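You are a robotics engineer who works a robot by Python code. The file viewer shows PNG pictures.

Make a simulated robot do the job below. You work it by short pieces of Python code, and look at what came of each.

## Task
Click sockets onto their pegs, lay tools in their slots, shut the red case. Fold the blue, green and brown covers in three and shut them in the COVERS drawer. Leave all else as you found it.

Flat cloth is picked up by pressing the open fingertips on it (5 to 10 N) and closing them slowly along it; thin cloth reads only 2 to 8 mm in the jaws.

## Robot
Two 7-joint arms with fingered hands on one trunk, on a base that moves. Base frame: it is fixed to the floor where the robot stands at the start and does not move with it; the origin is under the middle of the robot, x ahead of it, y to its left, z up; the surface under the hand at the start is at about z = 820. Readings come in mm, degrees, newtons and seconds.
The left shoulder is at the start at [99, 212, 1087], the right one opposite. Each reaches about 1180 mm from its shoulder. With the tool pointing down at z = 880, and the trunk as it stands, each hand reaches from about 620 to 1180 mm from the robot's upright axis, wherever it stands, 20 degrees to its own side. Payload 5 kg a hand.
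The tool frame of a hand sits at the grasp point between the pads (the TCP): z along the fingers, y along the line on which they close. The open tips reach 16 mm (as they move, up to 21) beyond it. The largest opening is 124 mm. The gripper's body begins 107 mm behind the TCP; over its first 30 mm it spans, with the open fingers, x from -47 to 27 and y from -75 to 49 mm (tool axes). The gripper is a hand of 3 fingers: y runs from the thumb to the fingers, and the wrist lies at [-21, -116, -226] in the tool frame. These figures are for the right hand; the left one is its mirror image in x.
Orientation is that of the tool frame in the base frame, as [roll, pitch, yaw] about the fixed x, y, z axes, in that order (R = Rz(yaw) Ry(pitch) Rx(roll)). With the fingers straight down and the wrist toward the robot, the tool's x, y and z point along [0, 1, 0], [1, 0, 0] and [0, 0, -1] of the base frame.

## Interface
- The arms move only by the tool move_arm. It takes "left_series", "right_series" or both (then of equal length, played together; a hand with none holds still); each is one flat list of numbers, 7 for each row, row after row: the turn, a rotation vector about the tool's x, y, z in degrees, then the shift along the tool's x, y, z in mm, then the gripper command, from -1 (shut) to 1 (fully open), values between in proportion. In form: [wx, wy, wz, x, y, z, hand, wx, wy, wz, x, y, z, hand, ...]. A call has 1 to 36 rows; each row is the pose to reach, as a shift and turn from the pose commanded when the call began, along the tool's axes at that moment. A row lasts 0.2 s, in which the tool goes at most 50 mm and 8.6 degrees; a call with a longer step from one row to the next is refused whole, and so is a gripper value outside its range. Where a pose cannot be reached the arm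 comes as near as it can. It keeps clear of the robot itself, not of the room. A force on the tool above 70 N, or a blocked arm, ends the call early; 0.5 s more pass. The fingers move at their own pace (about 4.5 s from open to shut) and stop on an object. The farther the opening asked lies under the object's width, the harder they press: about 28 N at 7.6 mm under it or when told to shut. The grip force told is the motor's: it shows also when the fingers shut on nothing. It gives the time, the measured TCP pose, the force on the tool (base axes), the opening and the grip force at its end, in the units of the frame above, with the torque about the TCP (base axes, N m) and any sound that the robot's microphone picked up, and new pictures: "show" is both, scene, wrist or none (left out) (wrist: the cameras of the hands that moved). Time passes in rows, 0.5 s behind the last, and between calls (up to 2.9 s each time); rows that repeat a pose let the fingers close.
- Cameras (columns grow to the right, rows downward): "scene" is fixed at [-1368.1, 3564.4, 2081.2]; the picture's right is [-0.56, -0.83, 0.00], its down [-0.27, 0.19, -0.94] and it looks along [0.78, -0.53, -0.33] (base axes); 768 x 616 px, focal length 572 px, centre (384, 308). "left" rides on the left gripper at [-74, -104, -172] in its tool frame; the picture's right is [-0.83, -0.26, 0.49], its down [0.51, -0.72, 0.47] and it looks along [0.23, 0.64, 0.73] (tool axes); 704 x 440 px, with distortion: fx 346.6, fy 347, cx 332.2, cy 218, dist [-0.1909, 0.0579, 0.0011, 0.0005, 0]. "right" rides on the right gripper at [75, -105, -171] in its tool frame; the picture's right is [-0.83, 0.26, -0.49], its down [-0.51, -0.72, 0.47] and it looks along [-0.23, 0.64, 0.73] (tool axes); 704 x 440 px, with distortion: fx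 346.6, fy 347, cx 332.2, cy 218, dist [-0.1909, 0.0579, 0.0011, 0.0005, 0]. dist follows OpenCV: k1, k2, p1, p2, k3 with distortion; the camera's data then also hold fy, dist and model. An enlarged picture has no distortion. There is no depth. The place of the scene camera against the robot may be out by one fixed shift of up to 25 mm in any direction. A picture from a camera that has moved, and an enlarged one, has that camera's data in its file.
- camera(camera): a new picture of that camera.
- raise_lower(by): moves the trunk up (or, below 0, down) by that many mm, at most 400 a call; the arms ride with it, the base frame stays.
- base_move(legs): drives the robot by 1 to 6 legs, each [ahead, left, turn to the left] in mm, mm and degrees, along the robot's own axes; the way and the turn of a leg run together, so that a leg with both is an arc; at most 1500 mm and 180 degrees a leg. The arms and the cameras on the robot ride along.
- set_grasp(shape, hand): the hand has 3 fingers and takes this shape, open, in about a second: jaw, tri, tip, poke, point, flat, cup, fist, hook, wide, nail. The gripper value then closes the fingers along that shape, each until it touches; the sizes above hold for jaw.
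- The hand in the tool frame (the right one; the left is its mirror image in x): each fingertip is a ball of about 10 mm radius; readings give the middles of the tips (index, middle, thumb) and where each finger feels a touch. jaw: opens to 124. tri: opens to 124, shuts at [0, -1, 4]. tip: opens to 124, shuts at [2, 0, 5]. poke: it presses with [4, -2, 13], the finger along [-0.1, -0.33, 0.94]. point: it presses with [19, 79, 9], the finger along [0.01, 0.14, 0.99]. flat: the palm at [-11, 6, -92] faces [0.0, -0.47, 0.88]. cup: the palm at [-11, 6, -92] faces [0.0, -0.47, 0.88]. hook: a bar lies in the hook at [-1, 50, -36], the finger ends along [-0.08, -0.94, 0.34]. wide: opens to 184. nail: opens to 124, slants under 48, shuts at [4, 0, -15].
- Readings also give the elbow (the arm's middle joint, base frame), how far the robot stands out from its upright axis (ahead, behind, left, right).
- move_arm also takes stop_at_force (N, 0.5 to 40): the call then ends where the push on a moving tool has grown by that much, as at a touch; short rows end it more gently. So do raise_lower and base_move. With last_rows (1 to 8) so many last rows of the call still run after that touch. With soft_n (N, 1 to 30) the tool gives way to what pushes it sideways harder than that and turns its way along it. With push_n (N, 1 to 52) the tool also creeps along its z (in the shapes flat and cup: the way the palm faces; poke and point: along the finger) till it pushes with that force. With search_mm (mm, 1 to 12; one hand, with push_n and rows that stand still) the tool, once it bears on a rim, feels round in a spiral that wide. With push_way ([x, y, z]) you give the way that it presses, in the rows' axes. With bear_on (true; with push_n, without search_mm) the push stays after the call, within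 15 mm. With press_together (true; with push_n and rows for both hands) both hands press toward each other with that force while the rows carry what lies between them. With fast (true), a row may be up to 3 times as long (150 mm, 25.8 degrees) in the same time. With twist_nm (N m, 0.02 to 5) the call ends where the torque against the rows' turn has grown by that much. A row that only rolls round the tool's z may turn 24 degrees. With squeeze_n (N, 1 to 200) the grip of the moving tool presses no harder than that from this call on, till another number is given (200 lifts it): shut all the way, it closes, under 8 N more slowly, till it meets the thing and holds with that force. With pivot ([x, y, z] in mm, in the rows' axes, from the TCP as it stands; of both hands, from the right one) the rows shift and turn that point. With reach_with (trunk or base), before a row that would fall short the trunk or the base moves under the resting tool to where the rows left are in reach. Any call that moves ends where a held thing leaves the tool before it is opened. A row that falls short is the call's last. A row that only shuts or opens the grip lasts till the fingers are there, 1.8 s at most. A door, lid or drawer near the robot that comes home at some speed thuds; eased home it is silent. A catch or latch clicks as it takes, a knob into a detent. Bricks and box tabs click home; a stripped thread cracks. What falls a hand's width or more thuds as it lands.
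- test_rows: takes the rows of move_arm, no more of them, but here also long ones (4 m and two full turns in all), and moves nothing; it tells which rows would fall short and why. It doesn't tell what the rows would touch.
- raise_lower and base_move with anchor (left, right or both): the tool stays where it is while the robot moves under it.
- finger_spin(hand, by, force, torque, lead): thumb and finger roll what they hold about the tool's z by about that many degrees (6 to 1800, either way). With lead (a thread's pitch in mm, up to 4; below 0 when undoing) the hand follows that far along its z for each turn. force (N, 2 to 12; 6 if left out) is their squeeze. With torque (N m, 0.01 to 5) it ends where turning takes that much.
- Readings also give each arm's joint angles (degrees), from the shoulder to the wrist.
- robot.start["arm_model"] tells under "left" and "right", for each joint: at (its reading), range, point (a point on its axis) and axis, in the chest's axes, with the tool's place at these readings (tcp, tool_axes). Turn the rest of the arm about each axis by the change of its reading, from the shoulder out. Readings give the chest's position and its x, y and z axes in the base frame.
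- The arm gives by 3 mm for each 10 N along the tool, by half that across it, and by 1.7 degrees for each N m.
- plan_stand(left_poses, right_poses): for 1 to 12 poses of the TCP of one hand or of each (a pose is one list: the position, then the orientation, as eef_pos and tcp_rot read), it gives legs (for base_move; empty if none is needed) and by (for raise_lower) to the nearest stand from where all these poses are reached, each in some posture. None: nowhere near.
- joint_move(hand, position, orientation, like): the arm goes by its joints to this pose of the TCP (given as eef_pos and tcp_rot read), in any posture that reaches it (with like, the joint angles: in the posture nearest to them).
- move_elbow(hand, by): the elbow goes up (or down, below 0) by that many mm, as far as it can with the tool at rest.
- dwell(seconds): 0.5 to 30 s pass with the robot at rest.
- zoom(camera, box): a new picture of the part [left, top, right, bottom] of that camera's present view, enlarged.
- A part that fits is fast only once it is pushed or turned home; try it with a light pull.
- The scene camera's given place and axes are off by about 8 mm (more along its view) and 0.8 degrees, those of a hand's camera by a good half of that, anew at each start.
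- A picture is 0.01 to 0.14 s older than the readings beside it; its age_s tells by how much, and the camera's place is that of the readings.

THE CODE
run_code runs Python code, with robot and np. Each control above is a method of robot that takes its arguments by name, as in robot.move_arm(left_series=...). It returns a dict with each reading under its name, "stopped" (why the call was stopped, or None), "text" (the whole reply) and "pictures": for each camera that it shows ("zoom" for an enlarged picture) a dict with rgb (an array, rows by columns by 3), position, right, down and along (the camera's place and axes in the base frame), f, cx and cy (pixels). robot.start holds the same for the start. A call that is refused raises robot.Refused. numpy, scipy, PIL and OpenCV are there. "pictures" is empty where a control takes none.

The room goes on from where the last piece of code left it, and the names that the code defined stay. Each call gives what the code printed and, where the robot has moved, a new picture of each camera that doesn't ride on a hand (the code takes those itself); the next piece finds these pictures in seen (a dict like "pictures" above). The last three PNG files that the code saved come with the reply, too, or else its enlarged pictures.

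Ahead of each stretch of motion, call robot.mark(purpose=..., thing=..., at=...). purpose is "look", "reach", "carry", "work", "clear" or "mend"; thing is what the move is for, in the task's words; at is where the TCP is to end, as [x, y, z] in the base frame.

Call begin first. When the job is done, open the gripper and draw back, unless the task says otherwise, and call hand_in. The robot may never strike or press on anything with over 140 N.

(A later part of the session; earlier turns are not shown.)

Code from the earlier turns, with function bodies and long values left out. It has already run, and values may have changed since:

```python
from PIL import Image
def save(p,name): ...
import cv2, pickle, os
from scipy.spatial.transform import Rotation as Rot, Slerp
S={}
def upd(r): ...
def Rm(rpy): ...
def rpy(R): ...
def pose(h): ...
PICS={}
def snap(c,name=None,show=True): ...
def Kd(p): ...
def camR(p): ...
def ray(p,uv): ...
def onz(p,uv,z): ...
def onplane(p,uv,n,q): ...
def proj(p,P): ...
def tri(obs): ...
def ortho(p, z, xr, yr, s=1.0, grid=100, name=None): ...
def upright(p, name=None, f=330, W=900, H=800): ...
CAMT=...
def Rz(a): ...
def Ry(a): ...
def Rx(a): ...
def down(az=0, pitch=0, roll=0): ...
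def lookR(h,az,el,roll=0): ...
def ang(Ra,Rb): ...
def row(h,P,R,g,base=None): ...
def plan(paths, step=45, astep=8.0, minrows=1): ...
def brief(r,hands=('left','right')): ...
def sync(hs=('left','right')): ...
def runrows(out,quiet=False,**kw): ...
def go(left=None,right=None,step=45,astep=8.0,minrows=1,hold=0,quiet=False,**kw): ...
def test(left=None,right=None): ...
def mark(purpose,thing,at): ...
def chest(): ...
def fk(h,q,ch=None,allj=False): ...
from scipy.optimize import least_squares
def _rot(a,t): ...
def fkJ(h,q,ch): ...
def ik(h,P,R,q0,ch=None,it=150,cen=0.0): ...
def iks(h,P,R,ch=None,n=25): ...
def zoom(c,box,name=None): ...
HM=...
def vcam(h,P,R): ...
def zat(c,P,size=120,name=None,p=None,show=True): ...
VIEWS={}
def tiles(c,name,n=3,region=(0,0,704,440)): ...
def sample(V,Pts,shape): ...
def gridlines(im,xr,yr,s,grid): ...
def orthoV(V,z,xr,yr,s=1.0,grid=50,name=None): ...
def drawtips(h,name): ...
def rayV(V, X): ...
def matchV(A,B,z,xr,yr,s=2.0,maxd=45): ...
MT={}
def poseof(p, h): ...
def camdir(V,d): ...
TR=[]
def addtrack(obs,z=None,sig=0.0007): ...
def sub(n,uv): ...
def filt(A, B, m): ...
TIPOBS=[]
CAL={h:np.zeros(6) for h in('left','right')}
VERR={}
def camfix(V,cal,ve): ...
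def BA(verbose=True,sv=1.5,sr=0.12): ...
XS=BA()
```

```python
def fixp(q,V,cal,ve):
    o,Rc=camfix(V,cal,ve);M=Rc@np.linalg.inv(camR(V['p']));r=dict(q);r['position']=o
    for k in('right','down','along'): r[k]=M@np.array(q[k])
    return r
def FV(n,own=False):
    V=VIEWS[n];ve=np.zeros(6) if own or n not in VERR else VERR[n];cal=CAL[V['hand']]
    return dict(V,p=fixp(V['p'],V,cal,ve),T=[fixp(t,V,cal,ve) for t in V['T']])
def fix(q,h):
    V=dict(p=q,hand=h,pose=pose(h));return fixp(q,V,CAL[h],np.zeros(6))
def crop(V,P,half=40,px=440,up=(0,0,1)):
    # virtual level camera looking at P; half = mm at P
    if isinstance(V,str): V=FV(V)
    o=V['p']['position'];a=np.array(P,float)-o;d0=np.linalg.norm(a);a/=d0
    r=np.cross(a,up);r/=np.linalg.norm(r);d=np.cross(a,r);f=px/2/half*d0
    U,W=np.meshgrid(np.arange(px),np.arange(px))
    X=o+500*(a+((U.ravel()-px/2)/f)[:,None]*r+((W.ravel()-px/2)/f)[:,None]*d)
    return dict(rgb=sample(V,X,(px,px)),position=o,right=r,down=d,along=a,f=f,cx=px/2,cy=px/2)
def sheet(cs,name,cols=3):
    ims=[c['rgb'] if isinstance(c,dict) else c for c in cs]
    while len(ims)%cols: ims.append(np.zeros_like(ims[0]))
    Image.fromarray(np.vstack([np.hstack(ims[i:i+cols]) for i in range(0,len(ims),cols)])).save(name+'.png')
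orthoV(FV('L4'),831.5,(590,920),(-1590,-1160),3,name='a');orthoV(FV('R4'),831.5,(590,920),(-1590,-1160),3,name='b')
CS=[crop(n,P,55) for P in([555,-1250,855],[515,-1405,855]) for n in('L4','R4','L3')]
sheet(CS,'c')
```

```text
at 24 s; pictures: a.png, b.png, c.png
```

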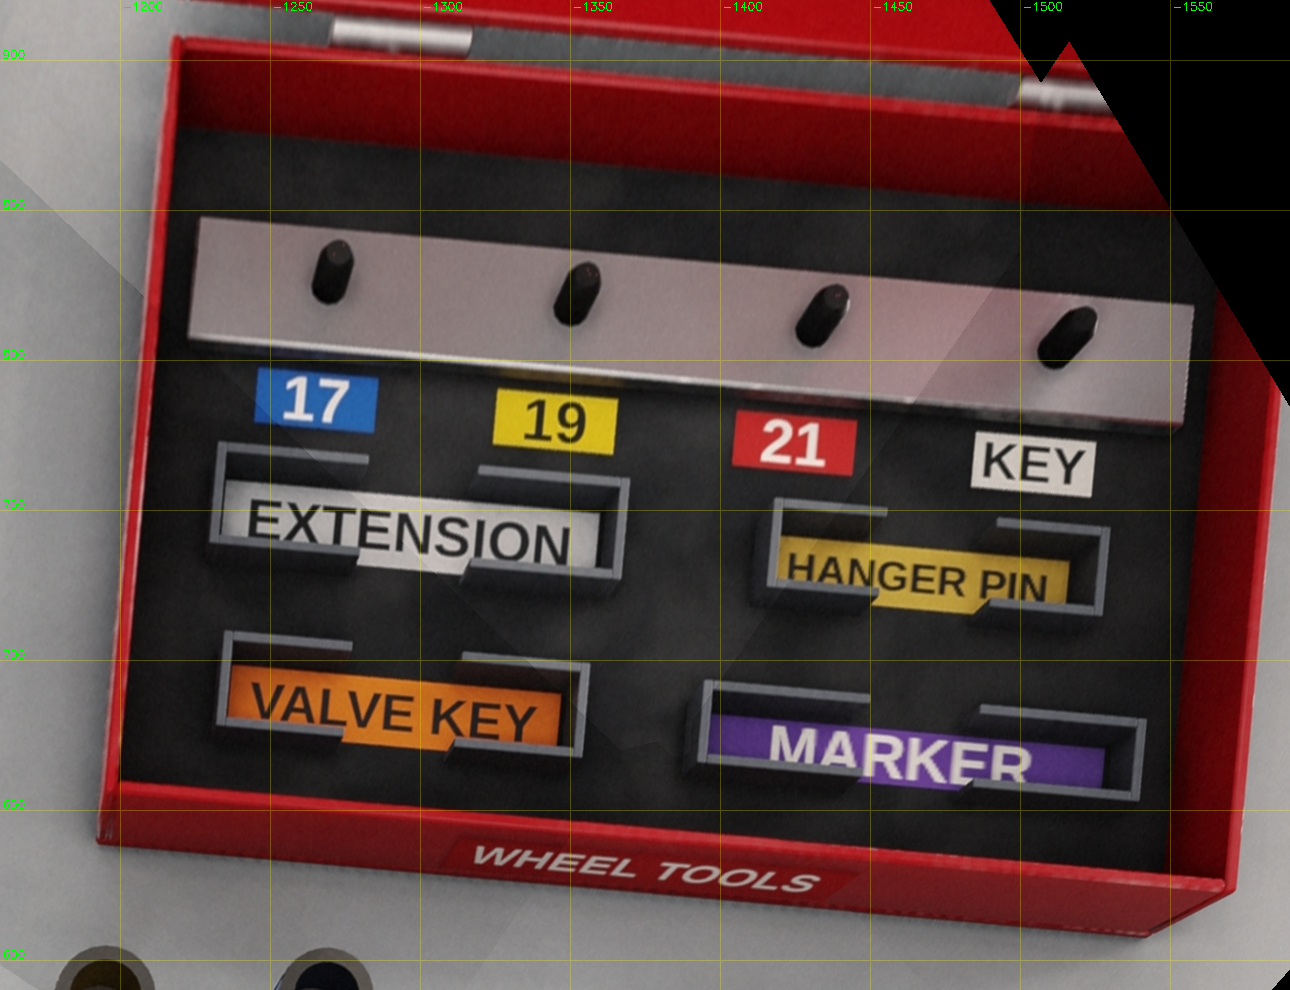

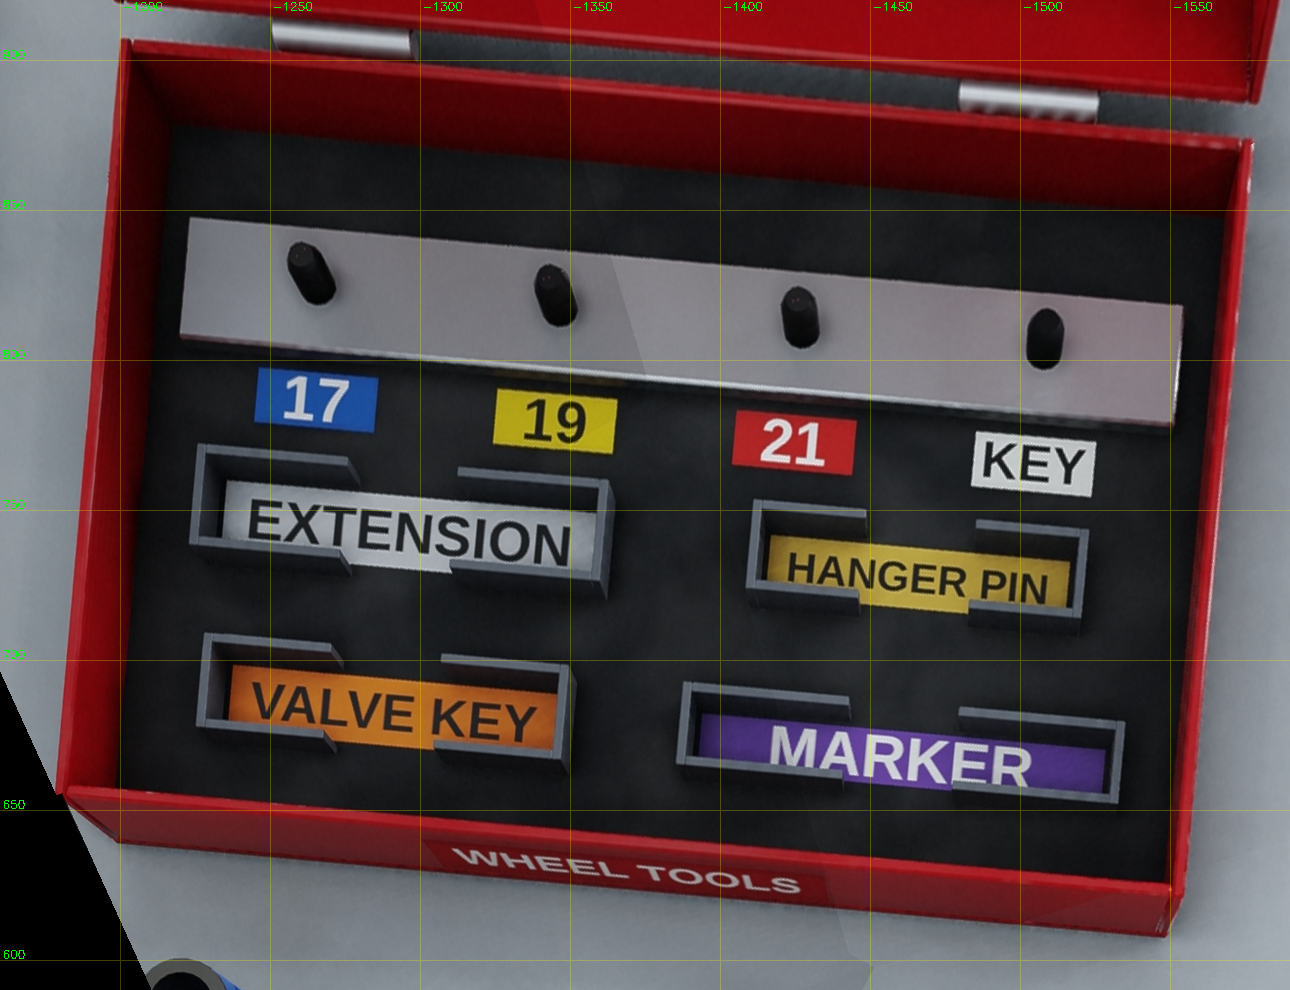

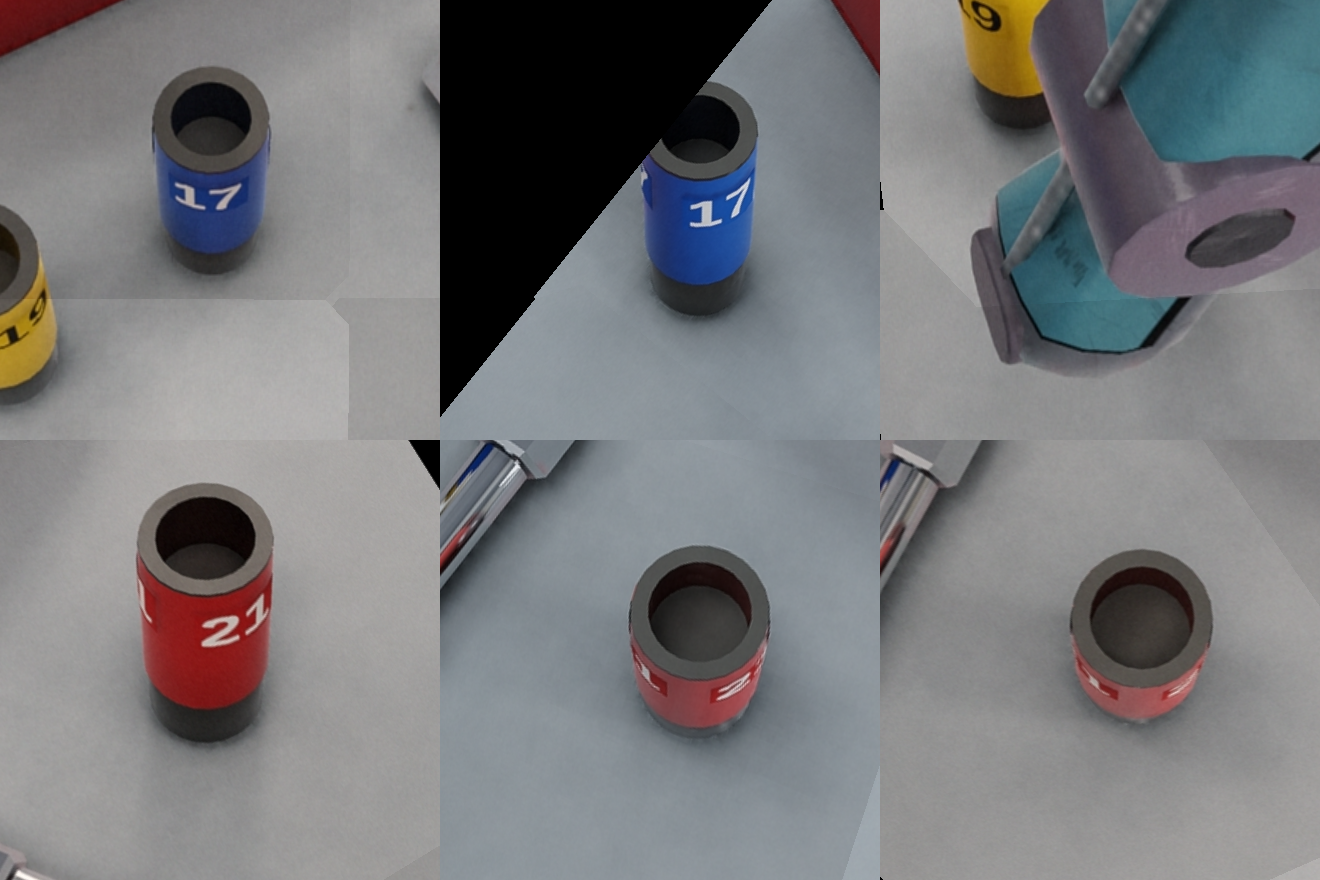

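```python
def triO(obs):
    A=np.zeros((3,3));b=np.zeros(3);L=[]
    for o,X in obs:
        v=np.array(X,float)-o;v/=np.linalg.norm(v);M=np.eye(3)-np.outer(v,v);A+=M;b+=M@o;L.append((M,o))
    X=np.linalg.solve(A,b);return X,round(max(float(np.linalg.norm(M@(X-o))) for M,o in L),1)
oL=FV('L4')['p']['position'];oR=FV('R4')['p']['position']
def o2w(u,v): return [920-v/3,-1160-u/3,831.5]
def T2(a,b): return triO([(oL,o2w(*a)),(oR,o2w(*b))])
M={}
for n,a,b in(('peg17',(339,251),(302,253)),('peg19',(588,273),(550,275)),('peg21',(836,295),(799,297)),('pegK',(1085,318),(1047,319)),
  ('railBL',(201,217),(190,217)),('railBR',(1194,306),(1183,306)),('railFL',(189,336),(180,336)),('railFR',(1184,424),(1174,424)),
  ('extBL',(218,442),(198,444)),('extFL',(210,541),(190,543)),('extBR',(630,479),(609,481)),('extFR',(621,578),(600,580)),
  ('valBL',(225,631),(204,633)),('valFL',(217,724),(196,725)),('valBR',(590,663),(569,665)),('valFR',(582,756),(561,758)),
  ('pinBL',(775,498),(754,500)),('pinFL',(767,585),(746,587)),('pinBR',(1110,528),(1089,530)),('pinFR',(1102,615),(1081,617)),
  ('marBL',(705,680),(684,682)),('marFL',(698,761),(677,763)),('marBR',(1146,719),(1125,722)),('marFR',(1139,800),(1117,802)),
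  ('rimBL',(173,35),(122,38)),('rimFR',(1236,891),(1184,896)),('botFR',(1147,937),(1167,936)),('botFL',(97,843),(117,842)),('hingeL',(333,30),(273,34))):
    X,e=T2(a,b);M[n]=X;print(n,X,e)
print('s17',tri([(CS[0],(211,118)),(CS[1],(260,130))]),'s21',tri([(CS[3],(205,98)),(CS[4],(259,171)),(CS[5],(261,178))]))
CS2=[crop(n,P,55) for n,P in(('L4',[558,-1185,855]),('L3',[558,-1185,855]),('L4',[445,-1235,840]))]+[crop('L4',[510,-1335,830],75),crop('R4',[510,-1335,830],75),crop('L3',[510,-1335,830],75)]+[crop('L3',[430,-1520,830],65),crop('R4',[430,-1520,830],65),crop('L4',[535,-1090,830],70)]
sheet(CS2,'c')
orthoV(FV('L4'),829,(400,700),(-1400,-970),3,name='a');orthoV(FV('R4'),829,(370,640),(-1620,-1200),3,name='b')
```

```text
peg17 [  820.2 -1268.5   849.6] 0.1
peg19 [  812.8 -1348.2   850. ] 0.1
peg21 [  806.2 -1428.    849.4] 0.1
pegK [  798.6 -1507.6   849.9] 0.2
railBL [  842.8 -1226.2   837. ] 0.1
railBR [  813.4 -1553.4   837. ] 0.1
railFL [  804.3 -1222.3   836. ] 0.1
railFR [  774.9 -1550.5   836.5] 0.1
extBL [  764.9 -1231.    841.5] 0.1
extFL [  732.6 -1228.4   841.5] 0.1
extBR [  752.6 -1365.3   841.9] 0.1
extFR [  720.3 -1362.4   841.9] 0.1
valBL [  702.9 -1233.2   842. ] 0.1
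valFL [  672.8 -1230.6   842. ] 0.1
valBR [  692.5 -1352.3   841.9] 0.1
valFR [  662.2 -1349.6   841.9] 0.1
pinBL [  746.4 -1412.6   841.8] 0.1
pinFL [  718.  -1410.    841.8] 0.1
pinBR [  736.7 -1521.9   841.7] 0.1
pinFR [  708.3 -1519.3   841.7] 0.1
marBL [  687.  -1389.8   841.9] 0.1
marFL [  660.6 -1387.5   841.9] 0.1
marBR [  674.2 -1533.7   841.7] 0.2
marFR [  647.7 -1531.    842.2] 0.1
rimBL [  882.7 -1214.4   856.1] 0.2
rimFR [  611.6 -1550.6   856. ] 0.2
botFR [  611.9 -1550.6   821.3] 0.0
botFL [  644.  -1193.2   821.1] 0.1
hingeL [  880.  -1264.    860.2] 0.1
s17 (array([  564. , -1253.4,   895.5]), [0.2, 0.2]) s21 (array([  521.6, -1411.7,   896. ]), [0.2, 0.4, 0.3])
at 24 s; pictures: c.png, a.png, b.png
```

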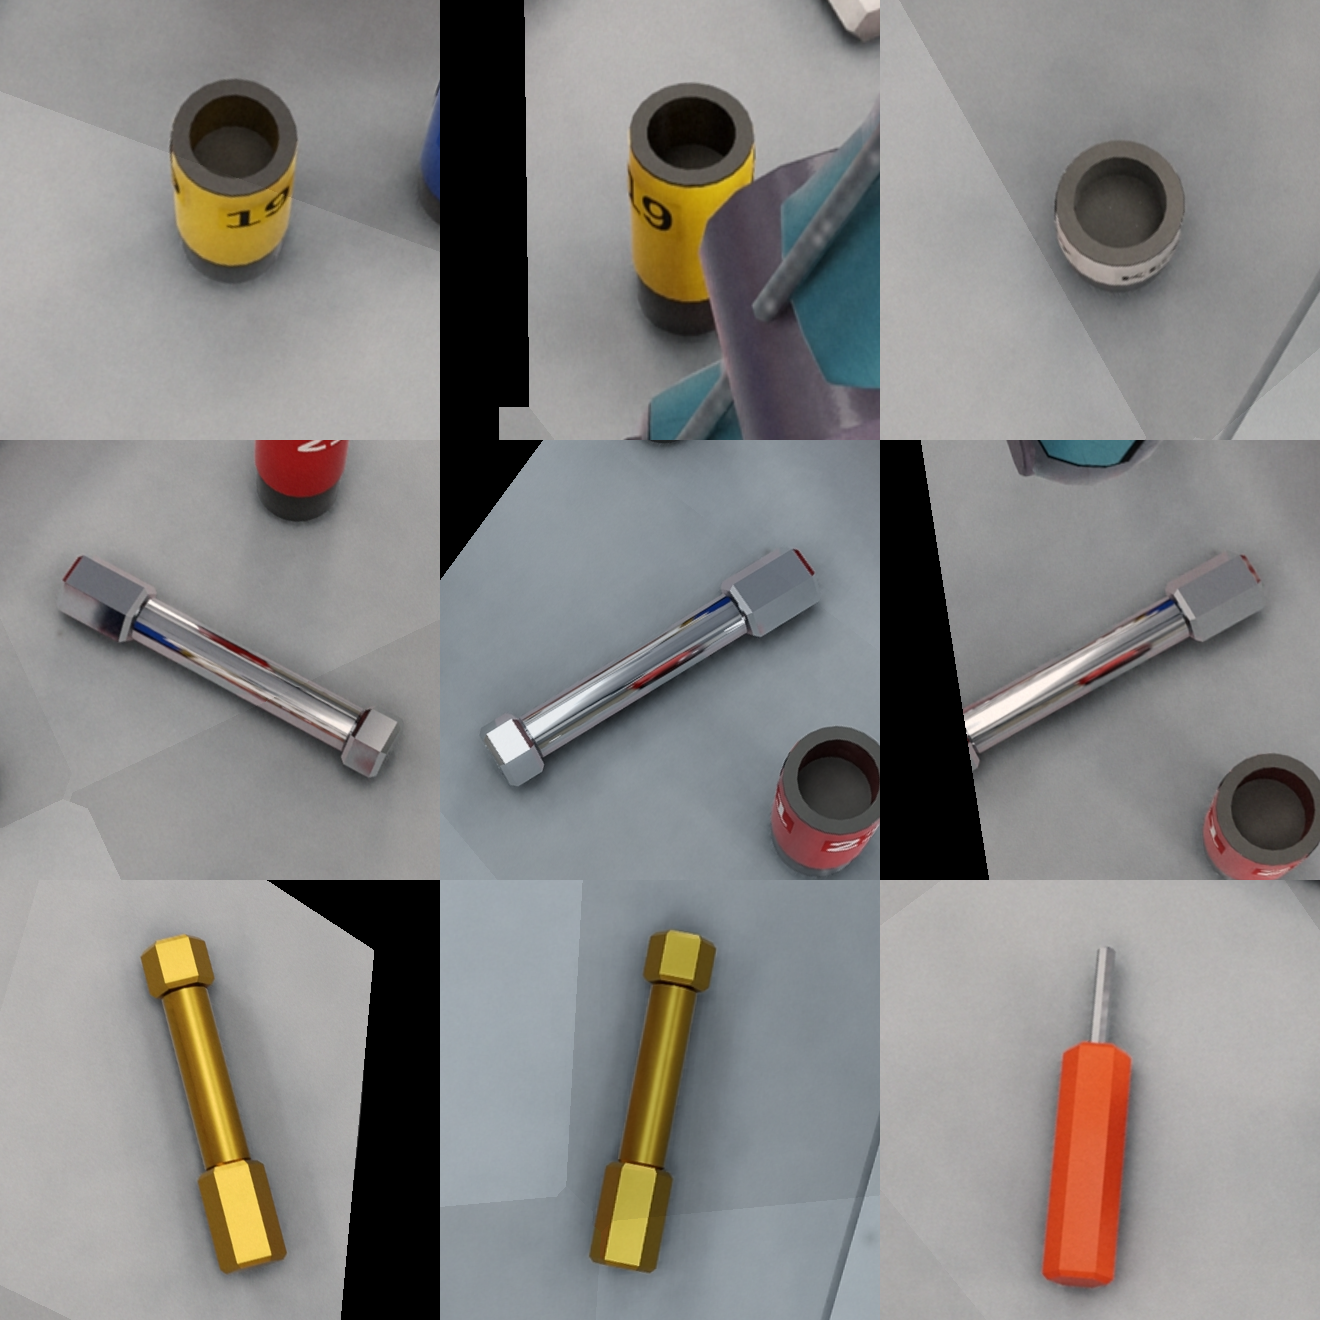

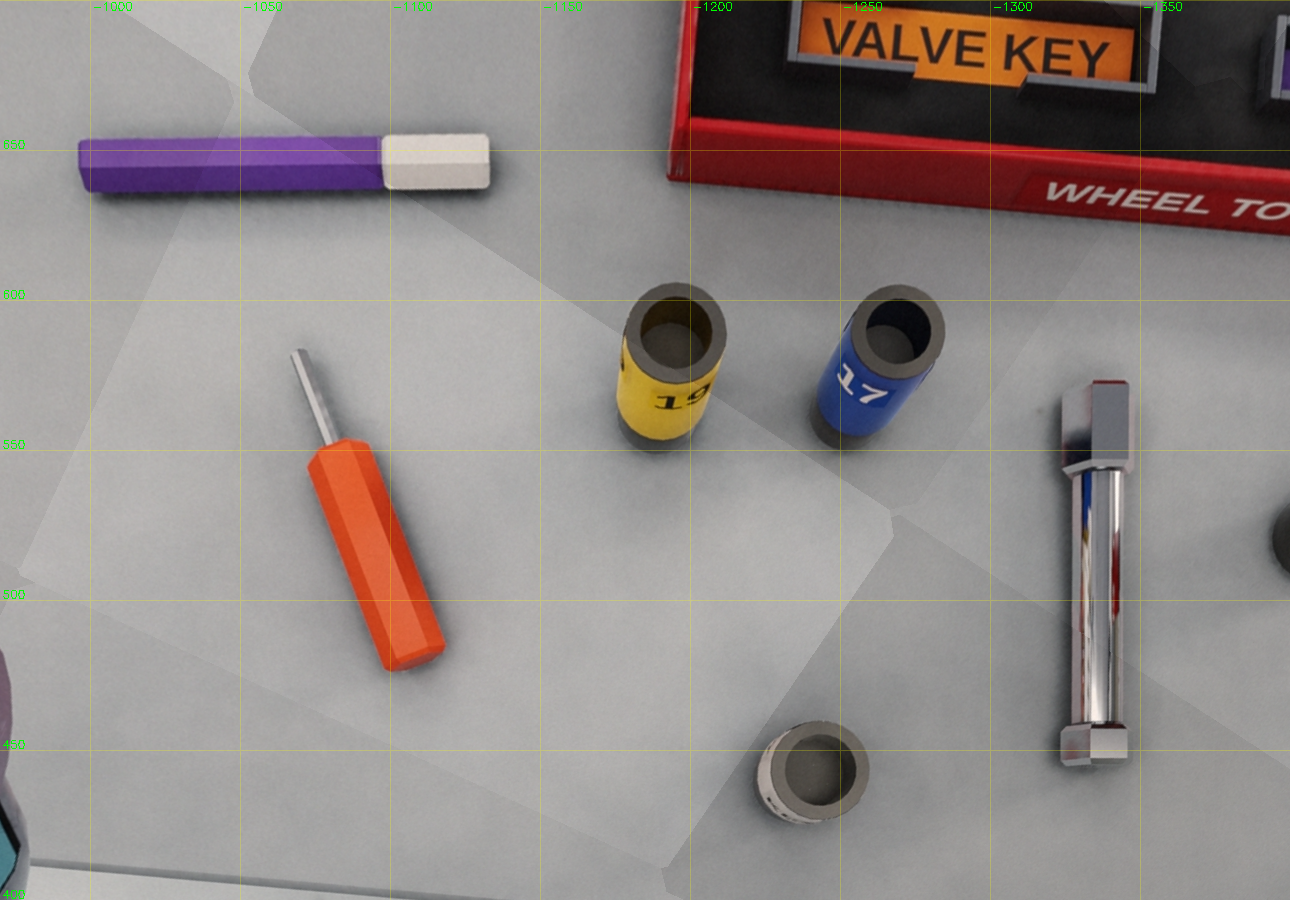

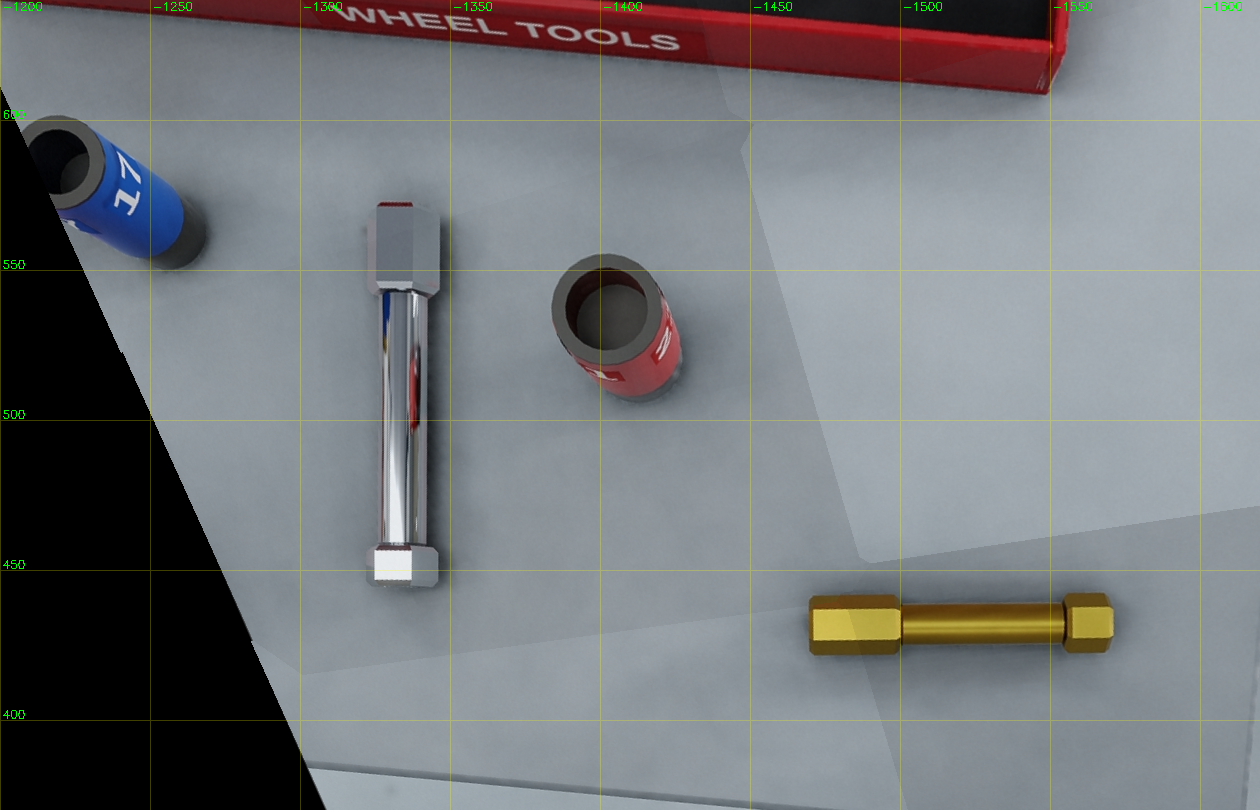

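```python
M['s17']=np.array([564,-1253.4,895.5]);M['s21']=np.array([521.6,-1411.7,896]);M['s19'],e=tri([(CS2[0],(234,136)),(CS2[1],(252,133))]);print(M['s19'],e)
for z in(860,865,870,875): print(z,onz(CS2[2],(240,203),z),np.linalg.norm(onz(CS2[2],(177,203),z)-onz(CS2[2],(303,203),z)))
print('bottom near edge',onz(CS2[2],(240,292),821))
for c,a,b,z in((CS[0],(153,120),(270,120),895.5),(CS2[0],(171,138),(297,138),895.5),(CS[3],(137,100),(273,100),896)): print(np.linalg.norm(onz(c,a,z)-onz(c,b,z)))
AZ=-5.15
def G(w): return float(np.clip(w/62-1,-1,1))
for h,P in(('left',[564,-1253,875]),('left',[820,-1268,890]),('left',[813,-1348,890]),('left',[443,-1238,850]),('left',[799,-1508,865]),('right',[443,-1238,850]),('right',[799,-1508,865]),('right',[432,-1520,835])):
    for az in(AZ,AZ+(-15 if h=='left' else 15)):
        q,e,el,m=ik(h,np.array(P,float),down(az),S[h+'_joint angles'],cen=2);print(h,P,round(az),np.round(q),round(e,1),el,round(m))
r=upd(robot.set_grasp(shape='tri',hand='left'));brief(r,['left']);print(S['left_fingertips'])
mark('reach','socket 17',[564,-1253,875])
go(left=[([558,-1253,945],down(AZ),G(62))],step=25)
print(S['left_fingertips'])
tiles('left','L5',4);save(VIEWS['L5']['p'],'a.png');snap('right','b')
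```

```text
[  564.  -1189.5   895.5] [0.2, 0.2]
860 [  440.8 -1237.4   860. ] 30.216930372358174
865 [  440.4 -1236.4   865. ] 29.88265771864735
870 [  440.  -1235.5   870. ] 29.54838506493648
875 [  439.6 -1234.6   875. ] 29.214112411225603
bottom near edge [  433.6 -1223.6   821. ]
27.200303002552907
29.13216323223987
32.034203602213125
left [564, -1253, 875] -5 [ 62.  31. -71.  99.  24. -75.  65.] 0.0 [ 244.8 -828.9 1105. ] 40
left [564, -1253, 875] -20 [ 60.  33. -67.  99.  30. -66.  47.] 0.0 [ 231.8 -814.8 1098.4] 45
left [820, -1268, 890] -5 [ 75.   9. -65.  44.  37. -54.  38.] 0.0 [  329.2 -1011.1  1172.8] 32
left [820, -1268, 890] -20 [ 75.  10. -63.  42.  48. -49.  15.] 0.0 [  329.5 -1004.2  1173.7] 33
left [813, -1348, 890] -5 [ 78.   1. -69.  36.  37. -53.  41.] 0.0 [  332.1 -1079.7  1188.9] 24
left [813, -1348, 890] -20 [ 78.   2. -67.  35.  48. -47.  19.] 0.0 [  333.3 -1069.1  1188.8] 25
left [443, -1238, 850] -5 [ 52.  36. -71. 115.  16. -81.  71.] 0.0 [ 184.3 -787.8 1065.9] 29
left [443, -1238, 850] -20 [ 50.  38. -68. 114.  21. -71.  55.] 0.0 [ 171.  -769.2 1068.2] 30
left [799, -1508, 865] -5 [ 81. -23. -81.   3.  46. -40.  42.] 36.6 [  294.5 -1226.4  1210.3] 0
left [799, -1508, 865] -20 [ 81. -21. -85.   3.  66. -35.  17.] 39.6 [  300.3 -1214.3  1210.2] 1
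right [443, -1238, 850] -5 [ 58.  28. -78. 111.  16. -86.  78.] 0.0 [  168.4 -1663.1  1071.8] 29
right [443, -1238, 850] 10 [ 56.  31. -75. 111.  19. -75.  63.] 0.0 [  150.5 -1682.8  1068.9] 33
right [799, -1508, 865] -5 [ 72.  22. -63.  48.  43. -50.  30.] 0.0 [  255.7 -1618.6  1160.4] 45
right [799, -1508, 865] 10 [ 72.  22. -60.  44.  56. -46.   5.] 0.0 [  256.9 -1618.5  1162.7] 42
right [432, -1520, 835] -5 [ 46.  57. -64. 115.  23. -63.  65.] 0.0 [    8.3 -1840.5  1141.9] 29
right [432, -1520, 835] 10 [ 47.  60. -63. 113.  31. -52.  48.] 0.0 [   -0.1 -1850.6  1155. ] 31
t 24.6 stopped: None
  left [480.3, -1079.4, 1130.5] [-170.0, -0.1, 89.8] F [0.4, 0.0, 0.0] w 122.2 gf 0.1 q [66, 48, -46, 121, 53, -102, 57] el [208, -705, 1193]
[[-12.7, 71.4, 3.8], [13.3, 71.1, 4.9], [0.5, -72.7, 2.1]]
t 27.4 stopped: None
  left [557.8, -1252.9, 945.3] [179.9, -0.1, 84.8] F [-0.1, 0.1, 0.3] w 62.1 gf 0.0 q [60, 30, -62, 104, 25, -83, 60] el [242, -834, 1096]
   > left joints allow a turn about the tool's z of: [220.0, -50.0]
[[-11.9, 40.4, 4.5], [12.9, 40.7, 3.4], [0.3, -42.0, 2.7]]
at 27 s; pictures: scene, a.png, b.png
```

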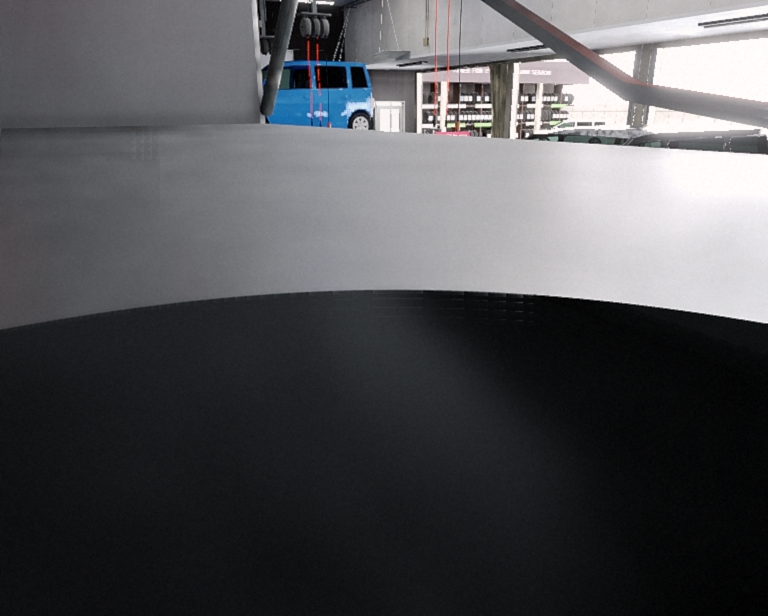

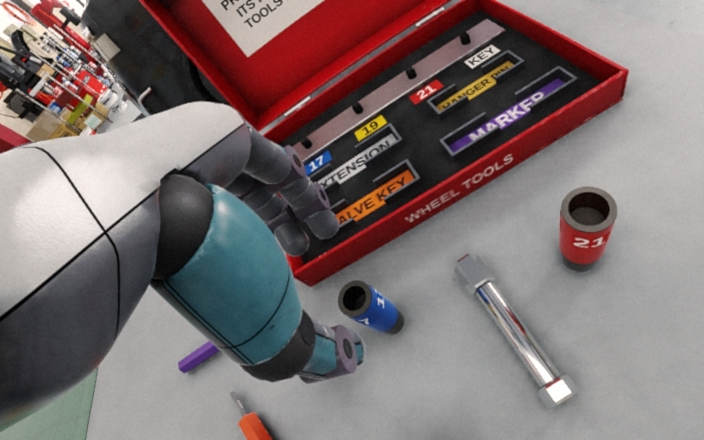

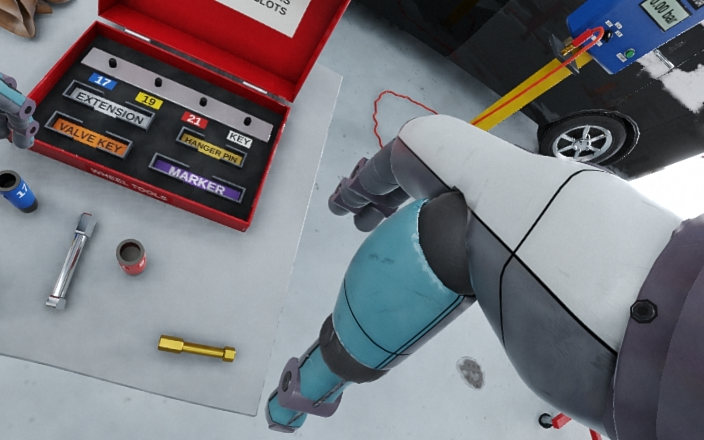

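```python
def link(A,B,n=12,z=831.5,xr=(620,860),yr=(-1560,-1200)):
    a=VIEWS[A];b=VIEWS[B]
    VIEWS['_a']=FV(A);VIEWS['_b']=FV(B)
    m=matchV('_a','_b',z,xr,yr,s=2.5,maxd=10)
    d=m[:,1,:2]-m[:,0,:2];m=filt(A,B,m);d=m[:,1,:2]-m[:,0,:2];print(A,B,len(m),'shift',d.mean(0),d.std(0))
    idx=np.linspace(0,len(m)-1,n).astype(int)
    for xa,xb in m[idx]:
        TR.append(dict(obs=[(A,camdir(VIEWS['_a'],rayV(VIEWS['_a'],xa)),0.0007),(B,camdir(VIEWS['_b'],rayV(VIEWS['_b'],xb)),0.0007)],z='floor'))
link('L5','L4');link('L5','R4')
XS=BA()
V=FV('L5',True)
def circ(c,C,r,col=(0,255,0),n=36):
    for q in proj(c,[np.array(C)+r*np.array([np.cos(t),np.sin(t),0]) for t in np.linspace(0,2*np.pi,n,endpoint=False)]): cv2.circle(c['rgb'],(int(round(q[0])),int(round(q[1]))),1,col,-1)
cs=[crop(V,M['s17']-[0,0,35],55),crop(V,M['s21']-[0,0,35],55),crop(V,M['peg19'],55)]
for c,n,r in((cs[0],'s17',13.5),(cs[1],'s21',16)):
    circ(c,M[n],r);circ(c,[*M[n][:2],821],12.5)
circ(cs[2],M['peg19'],3.5);circ(cs[2],[*M['peg19'][:2],837],6.3)
sheet(cs,'a')
```

```text
L5 L4 264 shift [-1.8  0. ] [0.4 0.6]
L5 R4 249 shift [-1.7 -0. ] [0.3 0.6]
cost 30.541365365435237 floor 831.6062200368555 3.3595736630087334
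cal {'left': [1.46, 0.31, 4.09, 0.53, 0.29, 0.28], 'right': [-5.17, 1.29, -4.49, -0.32, -0.23, 0.34]} [1.23, 1.52, 1.78, 0.19, 0.14, 0.17, 1.4, 1.58, 1.8, 0.2, 0.18, 0.19]
toff [[-0.1  0.6 -0.5]
 [ 0.8  0.3 -0. ]
 [ 0.1 -2.1  0.4]] arm [[-0.6 -0.1 -1.7]
 [ 0.6  0.1  2.2]]
L3 [0.43, 0.37, 0.08, 0.02, -0.04, -0.04]
L4 [-0.52, -0.08, 0.14, -0.02, 0.01, 0.05]
L5 [0.42, -0.28, -0.05, -0.01, 0.0, -0.0]
R4 [-0.34, -0.01, -0.18, 0.02, 0.07, -0.01]
l0 [-0.2, 0.14, -0.44, 0.0, 0.02, 0.0]
l1 [-0.47, -0.2, -0.7, 0.03, 0.04, -0.04]
r0 [0.16, -0.44, 0.47, 0.0, -0.03, -0.02]
r1 [0.99, -0.24, 1.26, 0.02, -0.1, -0.02]
r2 [-0.48, 0.74, -0.32, 0.03, 0.03, 0.04]
at 27 s; pictures: a.png
```

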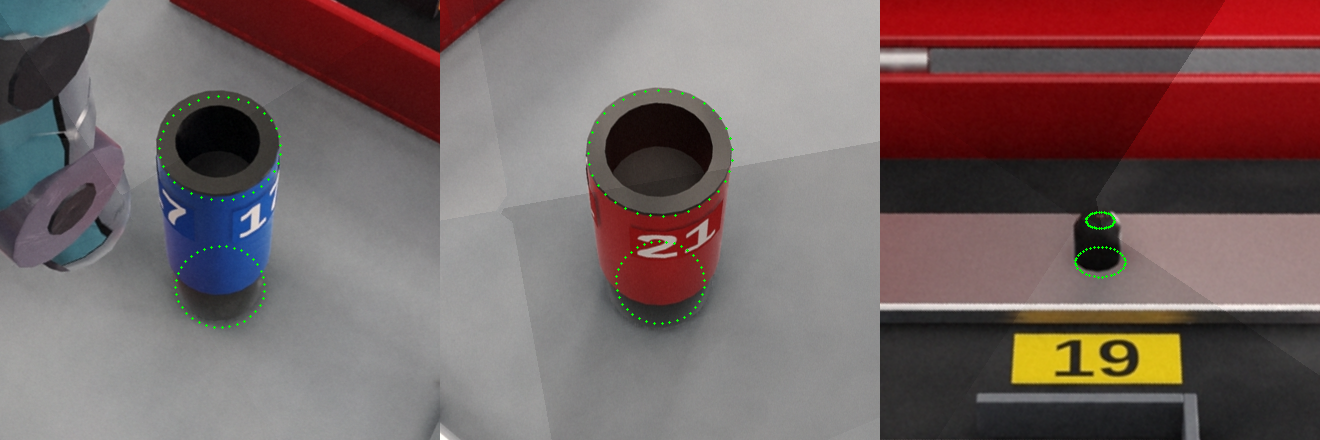

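```python
Rl=down(AZ)
P=np.array([564.5,-1253.2,877])-Rl@[0.4,1.1,0]
go(left=[([*P[:2],915],Rl,G(50),20),(P,Rl,G(46),15)],quiet=True)
r=go(left=[(P,Rl,G(12))],hold=1)
print(S['left_fingertips']);print(r['text'])
tiles('left','L6',2,(230,180,480,440))
V=FV('L6',True);c=crop(V,M['s17']-[0,0,35],60,px=700);circ(c,M['s17']+[0.5,0,1.5],13.5);circ(c,[564.5,-1253.2,822.5],12.5)
z=fix(zat('right',M['s17']+[0,0,-20],130),'right')
save(c,'a.png');save(z,'b.png')
```

```text
t 30.4 stopped: None
  left [563.1, -1252.5, 876.6] [179.9, 0.0, 84.8] F [0.0, -0.4, 0.2] w 22.2 gf 28.5 q [57, 29, -64, 100, 21, -77, 60] el [226, -839, 1073]
   > left_mean force: [-0.2, -0.18, 0.16]
   > left_touch: [[-8.2, 14.3, 3.8], [9.9, 13.8, 4.3], [-0.3, -10.5, 1.8]]
   > right_mean force: [-0.03, -0.21, -0.06]
   > left joints allow a turn about the tool's z of: [220.0, -60.0]
[[-11.5, 18.4, 4.1], [12.9, 17.6, 4.0], [-0.9, -17.6, 1.9]]
time: 30.4
left_eef_pos: [563.1, -1252.5, 876.6]
left_tcp_rot: [179.9, 0.0, 84.8]
left_ft_force: [0.0, -0.4, 0.2]
left_mean force: [-0.2, -0.18, 0.16]
left_moment: [0.06, 0.0, 0.03]
left_gripper_width: 22.2
left_grip_force: 28.5
left_shape: tri
left_fingertips: [[-11.5, 18.4, 4.1], [12.9, 17.6, 4.0], [-0.9, -17.6, 1.9]]
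left_touch: [[-8.2, 14.3, 3.8], [9.9, 13.8, 4.3], [-0.3, -10.5, 1.8]]
left_joint angles: [56.8, 29.2, -63.8, 99.6, 21.3, -77.0, 60.1]
left_elbow: [226.1, -839.1, 1073.1]
right_eef_pos: [470.2, -1558.9, 1130.5]
right_tcp_rot: [-170.1, 0.0, 74.8]
right_ft_force: [0.1, -0.3, 0.0]
right_mean force: [-0.03, -0.21, -0.06]
right_moment: [0.05, 0.0, 0.03]
right_gripper_width: 123.9
right_grip_force: 0.0
right_shape: jaw
right_fingertips: [[9.3, 71.2, 4.6], [-16.6, 72.4, 4.1], [0.0, -71.4, 2.0]]
right_joint angles: [87.2, 62.2, -72.3, 116.6, 62.5, -85.7, 63.4]
right_elbow: [77.0, -1867.1, 1315.0]
left joints allow a turn about the tool's z of: [220.0, -60.0]
trunk travel left (down, up): [-546.0, 17.0]
robot x, y, heading: [-144.5, -1228.7, -4.2]
stands out: [780.0, 260.0, 510.0, 710.0]
chest position: [-144.8, -1229.6, 1367.6]
chest axes: [[0.9793, -0.0716, -0.1891], [0.073, 0.9973, 0.0], [0.1886, -0.0138, 0.982]]
at 30 s; pictures: scene, a.png, b.png
```

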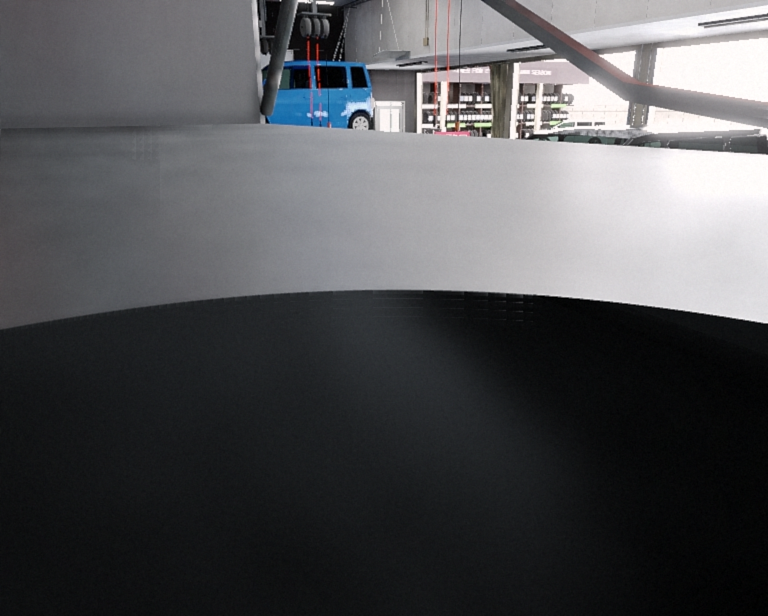

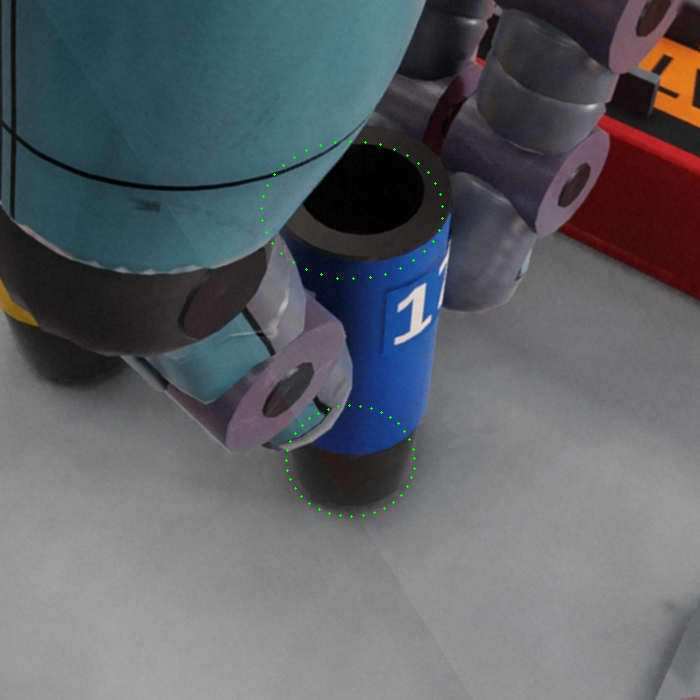

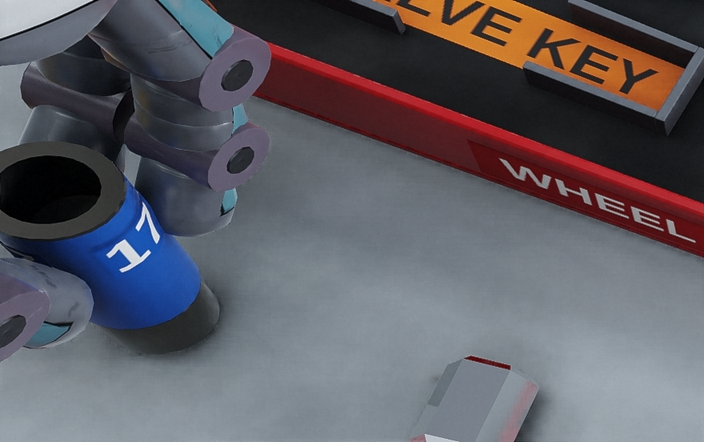

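```python
def tgt(Rr,off,xy,z): # TCP such that tool point off lies over xy
    v=Rr@np.array(off,float);return np.array([xy[0]-v[0],xy[1]-v[1],z])
P=tgt(Rl,[0.5,2.5,55],M['peg17'],916)
mark('carry','socket 17',[P[0],P[1],892])
go(left=[([566,-1253,905],Rl,None,15),([590,-1255,935],Rl,None,25),([770,-1265,935],Rl,None,40),(P+[-8,0,6],Rl,None,25),(P,Rl,None,10)])
def both(name,C,size=130):
    out=[]
    for h in('left','right'):
        p=snap(h);z=fix(zat(h,C,size,p=p),h);out.append(z)
    return out
tiles('left','L7',3,(230,100,600,440));tiles('right','R7',2,(0,0,280,200))
C=[*M['peg17'][:2],875]
ca=crop(FV('L7',True),C,55,px=660);VERR['R7']=VERR['R4'];cb=crop(FV('R7'),C,55,px=660)
for c in(ca,cb):
    circ(c,M['peg17'],3.5);circ(c,[*M['peg17'][:2],837],6.0);circ(c,[*M['peg17'][:2],860],12);circ(c,[*M['peg17'][:2],935],13.5)
sheet([ca,cb],'a',2);save(VIEWS['L7']['p'],'b.png')
```

```text
t 33.3 stopped: None
  left [818.0, -1268.2, 916.2] [-179.9, 0.0, 84.8] F [-0.1, 0.0, -1.3] w 21.9 gf 28.3 q [74, 9, -59, 47, 33, -58, 36] el [327, -1005, 1167]
   > left_touch: [[-7.8, 14.4, 4.1], [9.3, 13.0, 4.0], [0.1, -10.2, 3.3]]
   > left joints allow a turn about the tool's z of: [50.0, -50.0]
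at 33 s; pictures: scene, a.png, b.png
```

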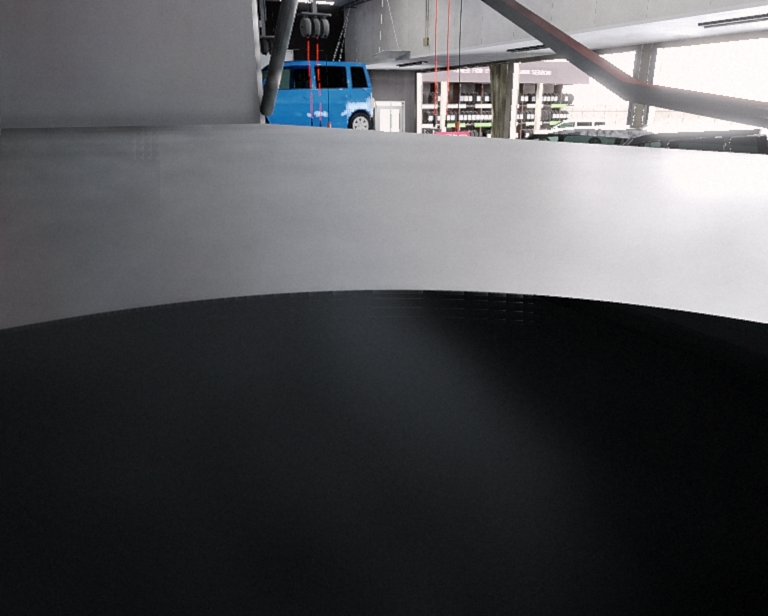

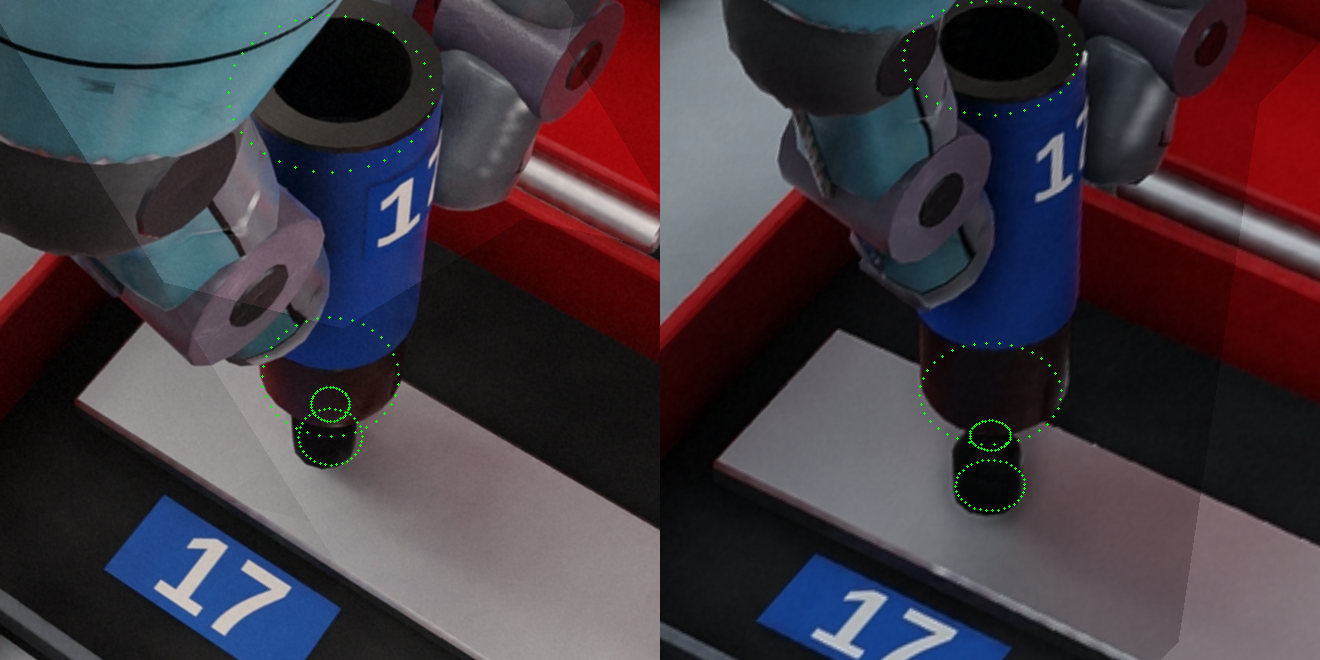

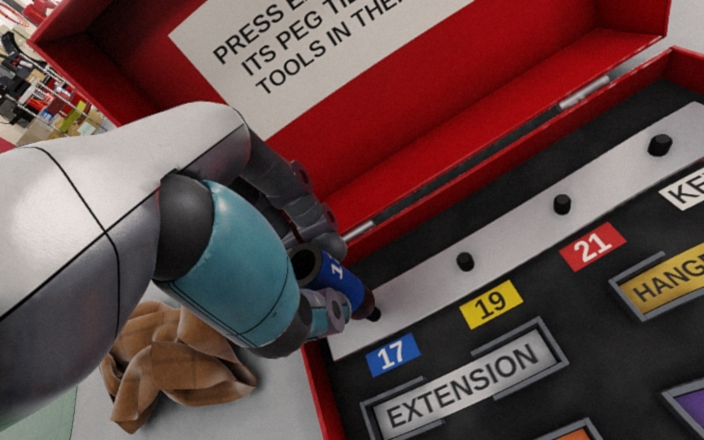

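```python
Rl2=down(AZ,2.2)
P=tgt(Rl2,[0.5,3.5,55],M['peg17'],909)
go(left=[(P,Rl2,None,5)],quiet=True)
mark('work','socket 17',[P[0],P[1],891])
r=go(left=[([P[0],P[1],888],Rl2,None,2)],stop_at_force=8)
ca=fix(zat('left',[*M['peg17'][:2],865],150),'left');cb=fix(zat('right',[*M['peg17'][:2],865],100),'right')
save(ca,'a.png');save(cb,'b.png')
```

```text
t 36.9 stopped: stopped in row 11 (left hand): the force on the tool changed by as much as was asked; the commanded pose now lies on the row's line, as far along as the tool got
  left [814.6, -1268.1, 896.5] [178.1, 0.1, 84.8] F [1.0, -0.3, 0.3] w 20.7 gf 28.5 q [72, 10, -59, 49, 30, -56, 38] el [320, -1000, 1151]
   > left_touch: [[-8.6, 12.9, 3.4], [8.6, 12.9, 4.3], [-0.1, -11.3, 2.4]]
   > left joints allow a turn about the tool's z of: [50.0, -50.0]
   > stopped in row 11 (left hand): the force on the tool changed by as much as was asked; the commanded pose now lies on the row's line, as far along as the tool got
at 37 s; pictures: scene, a.png, b.png
```

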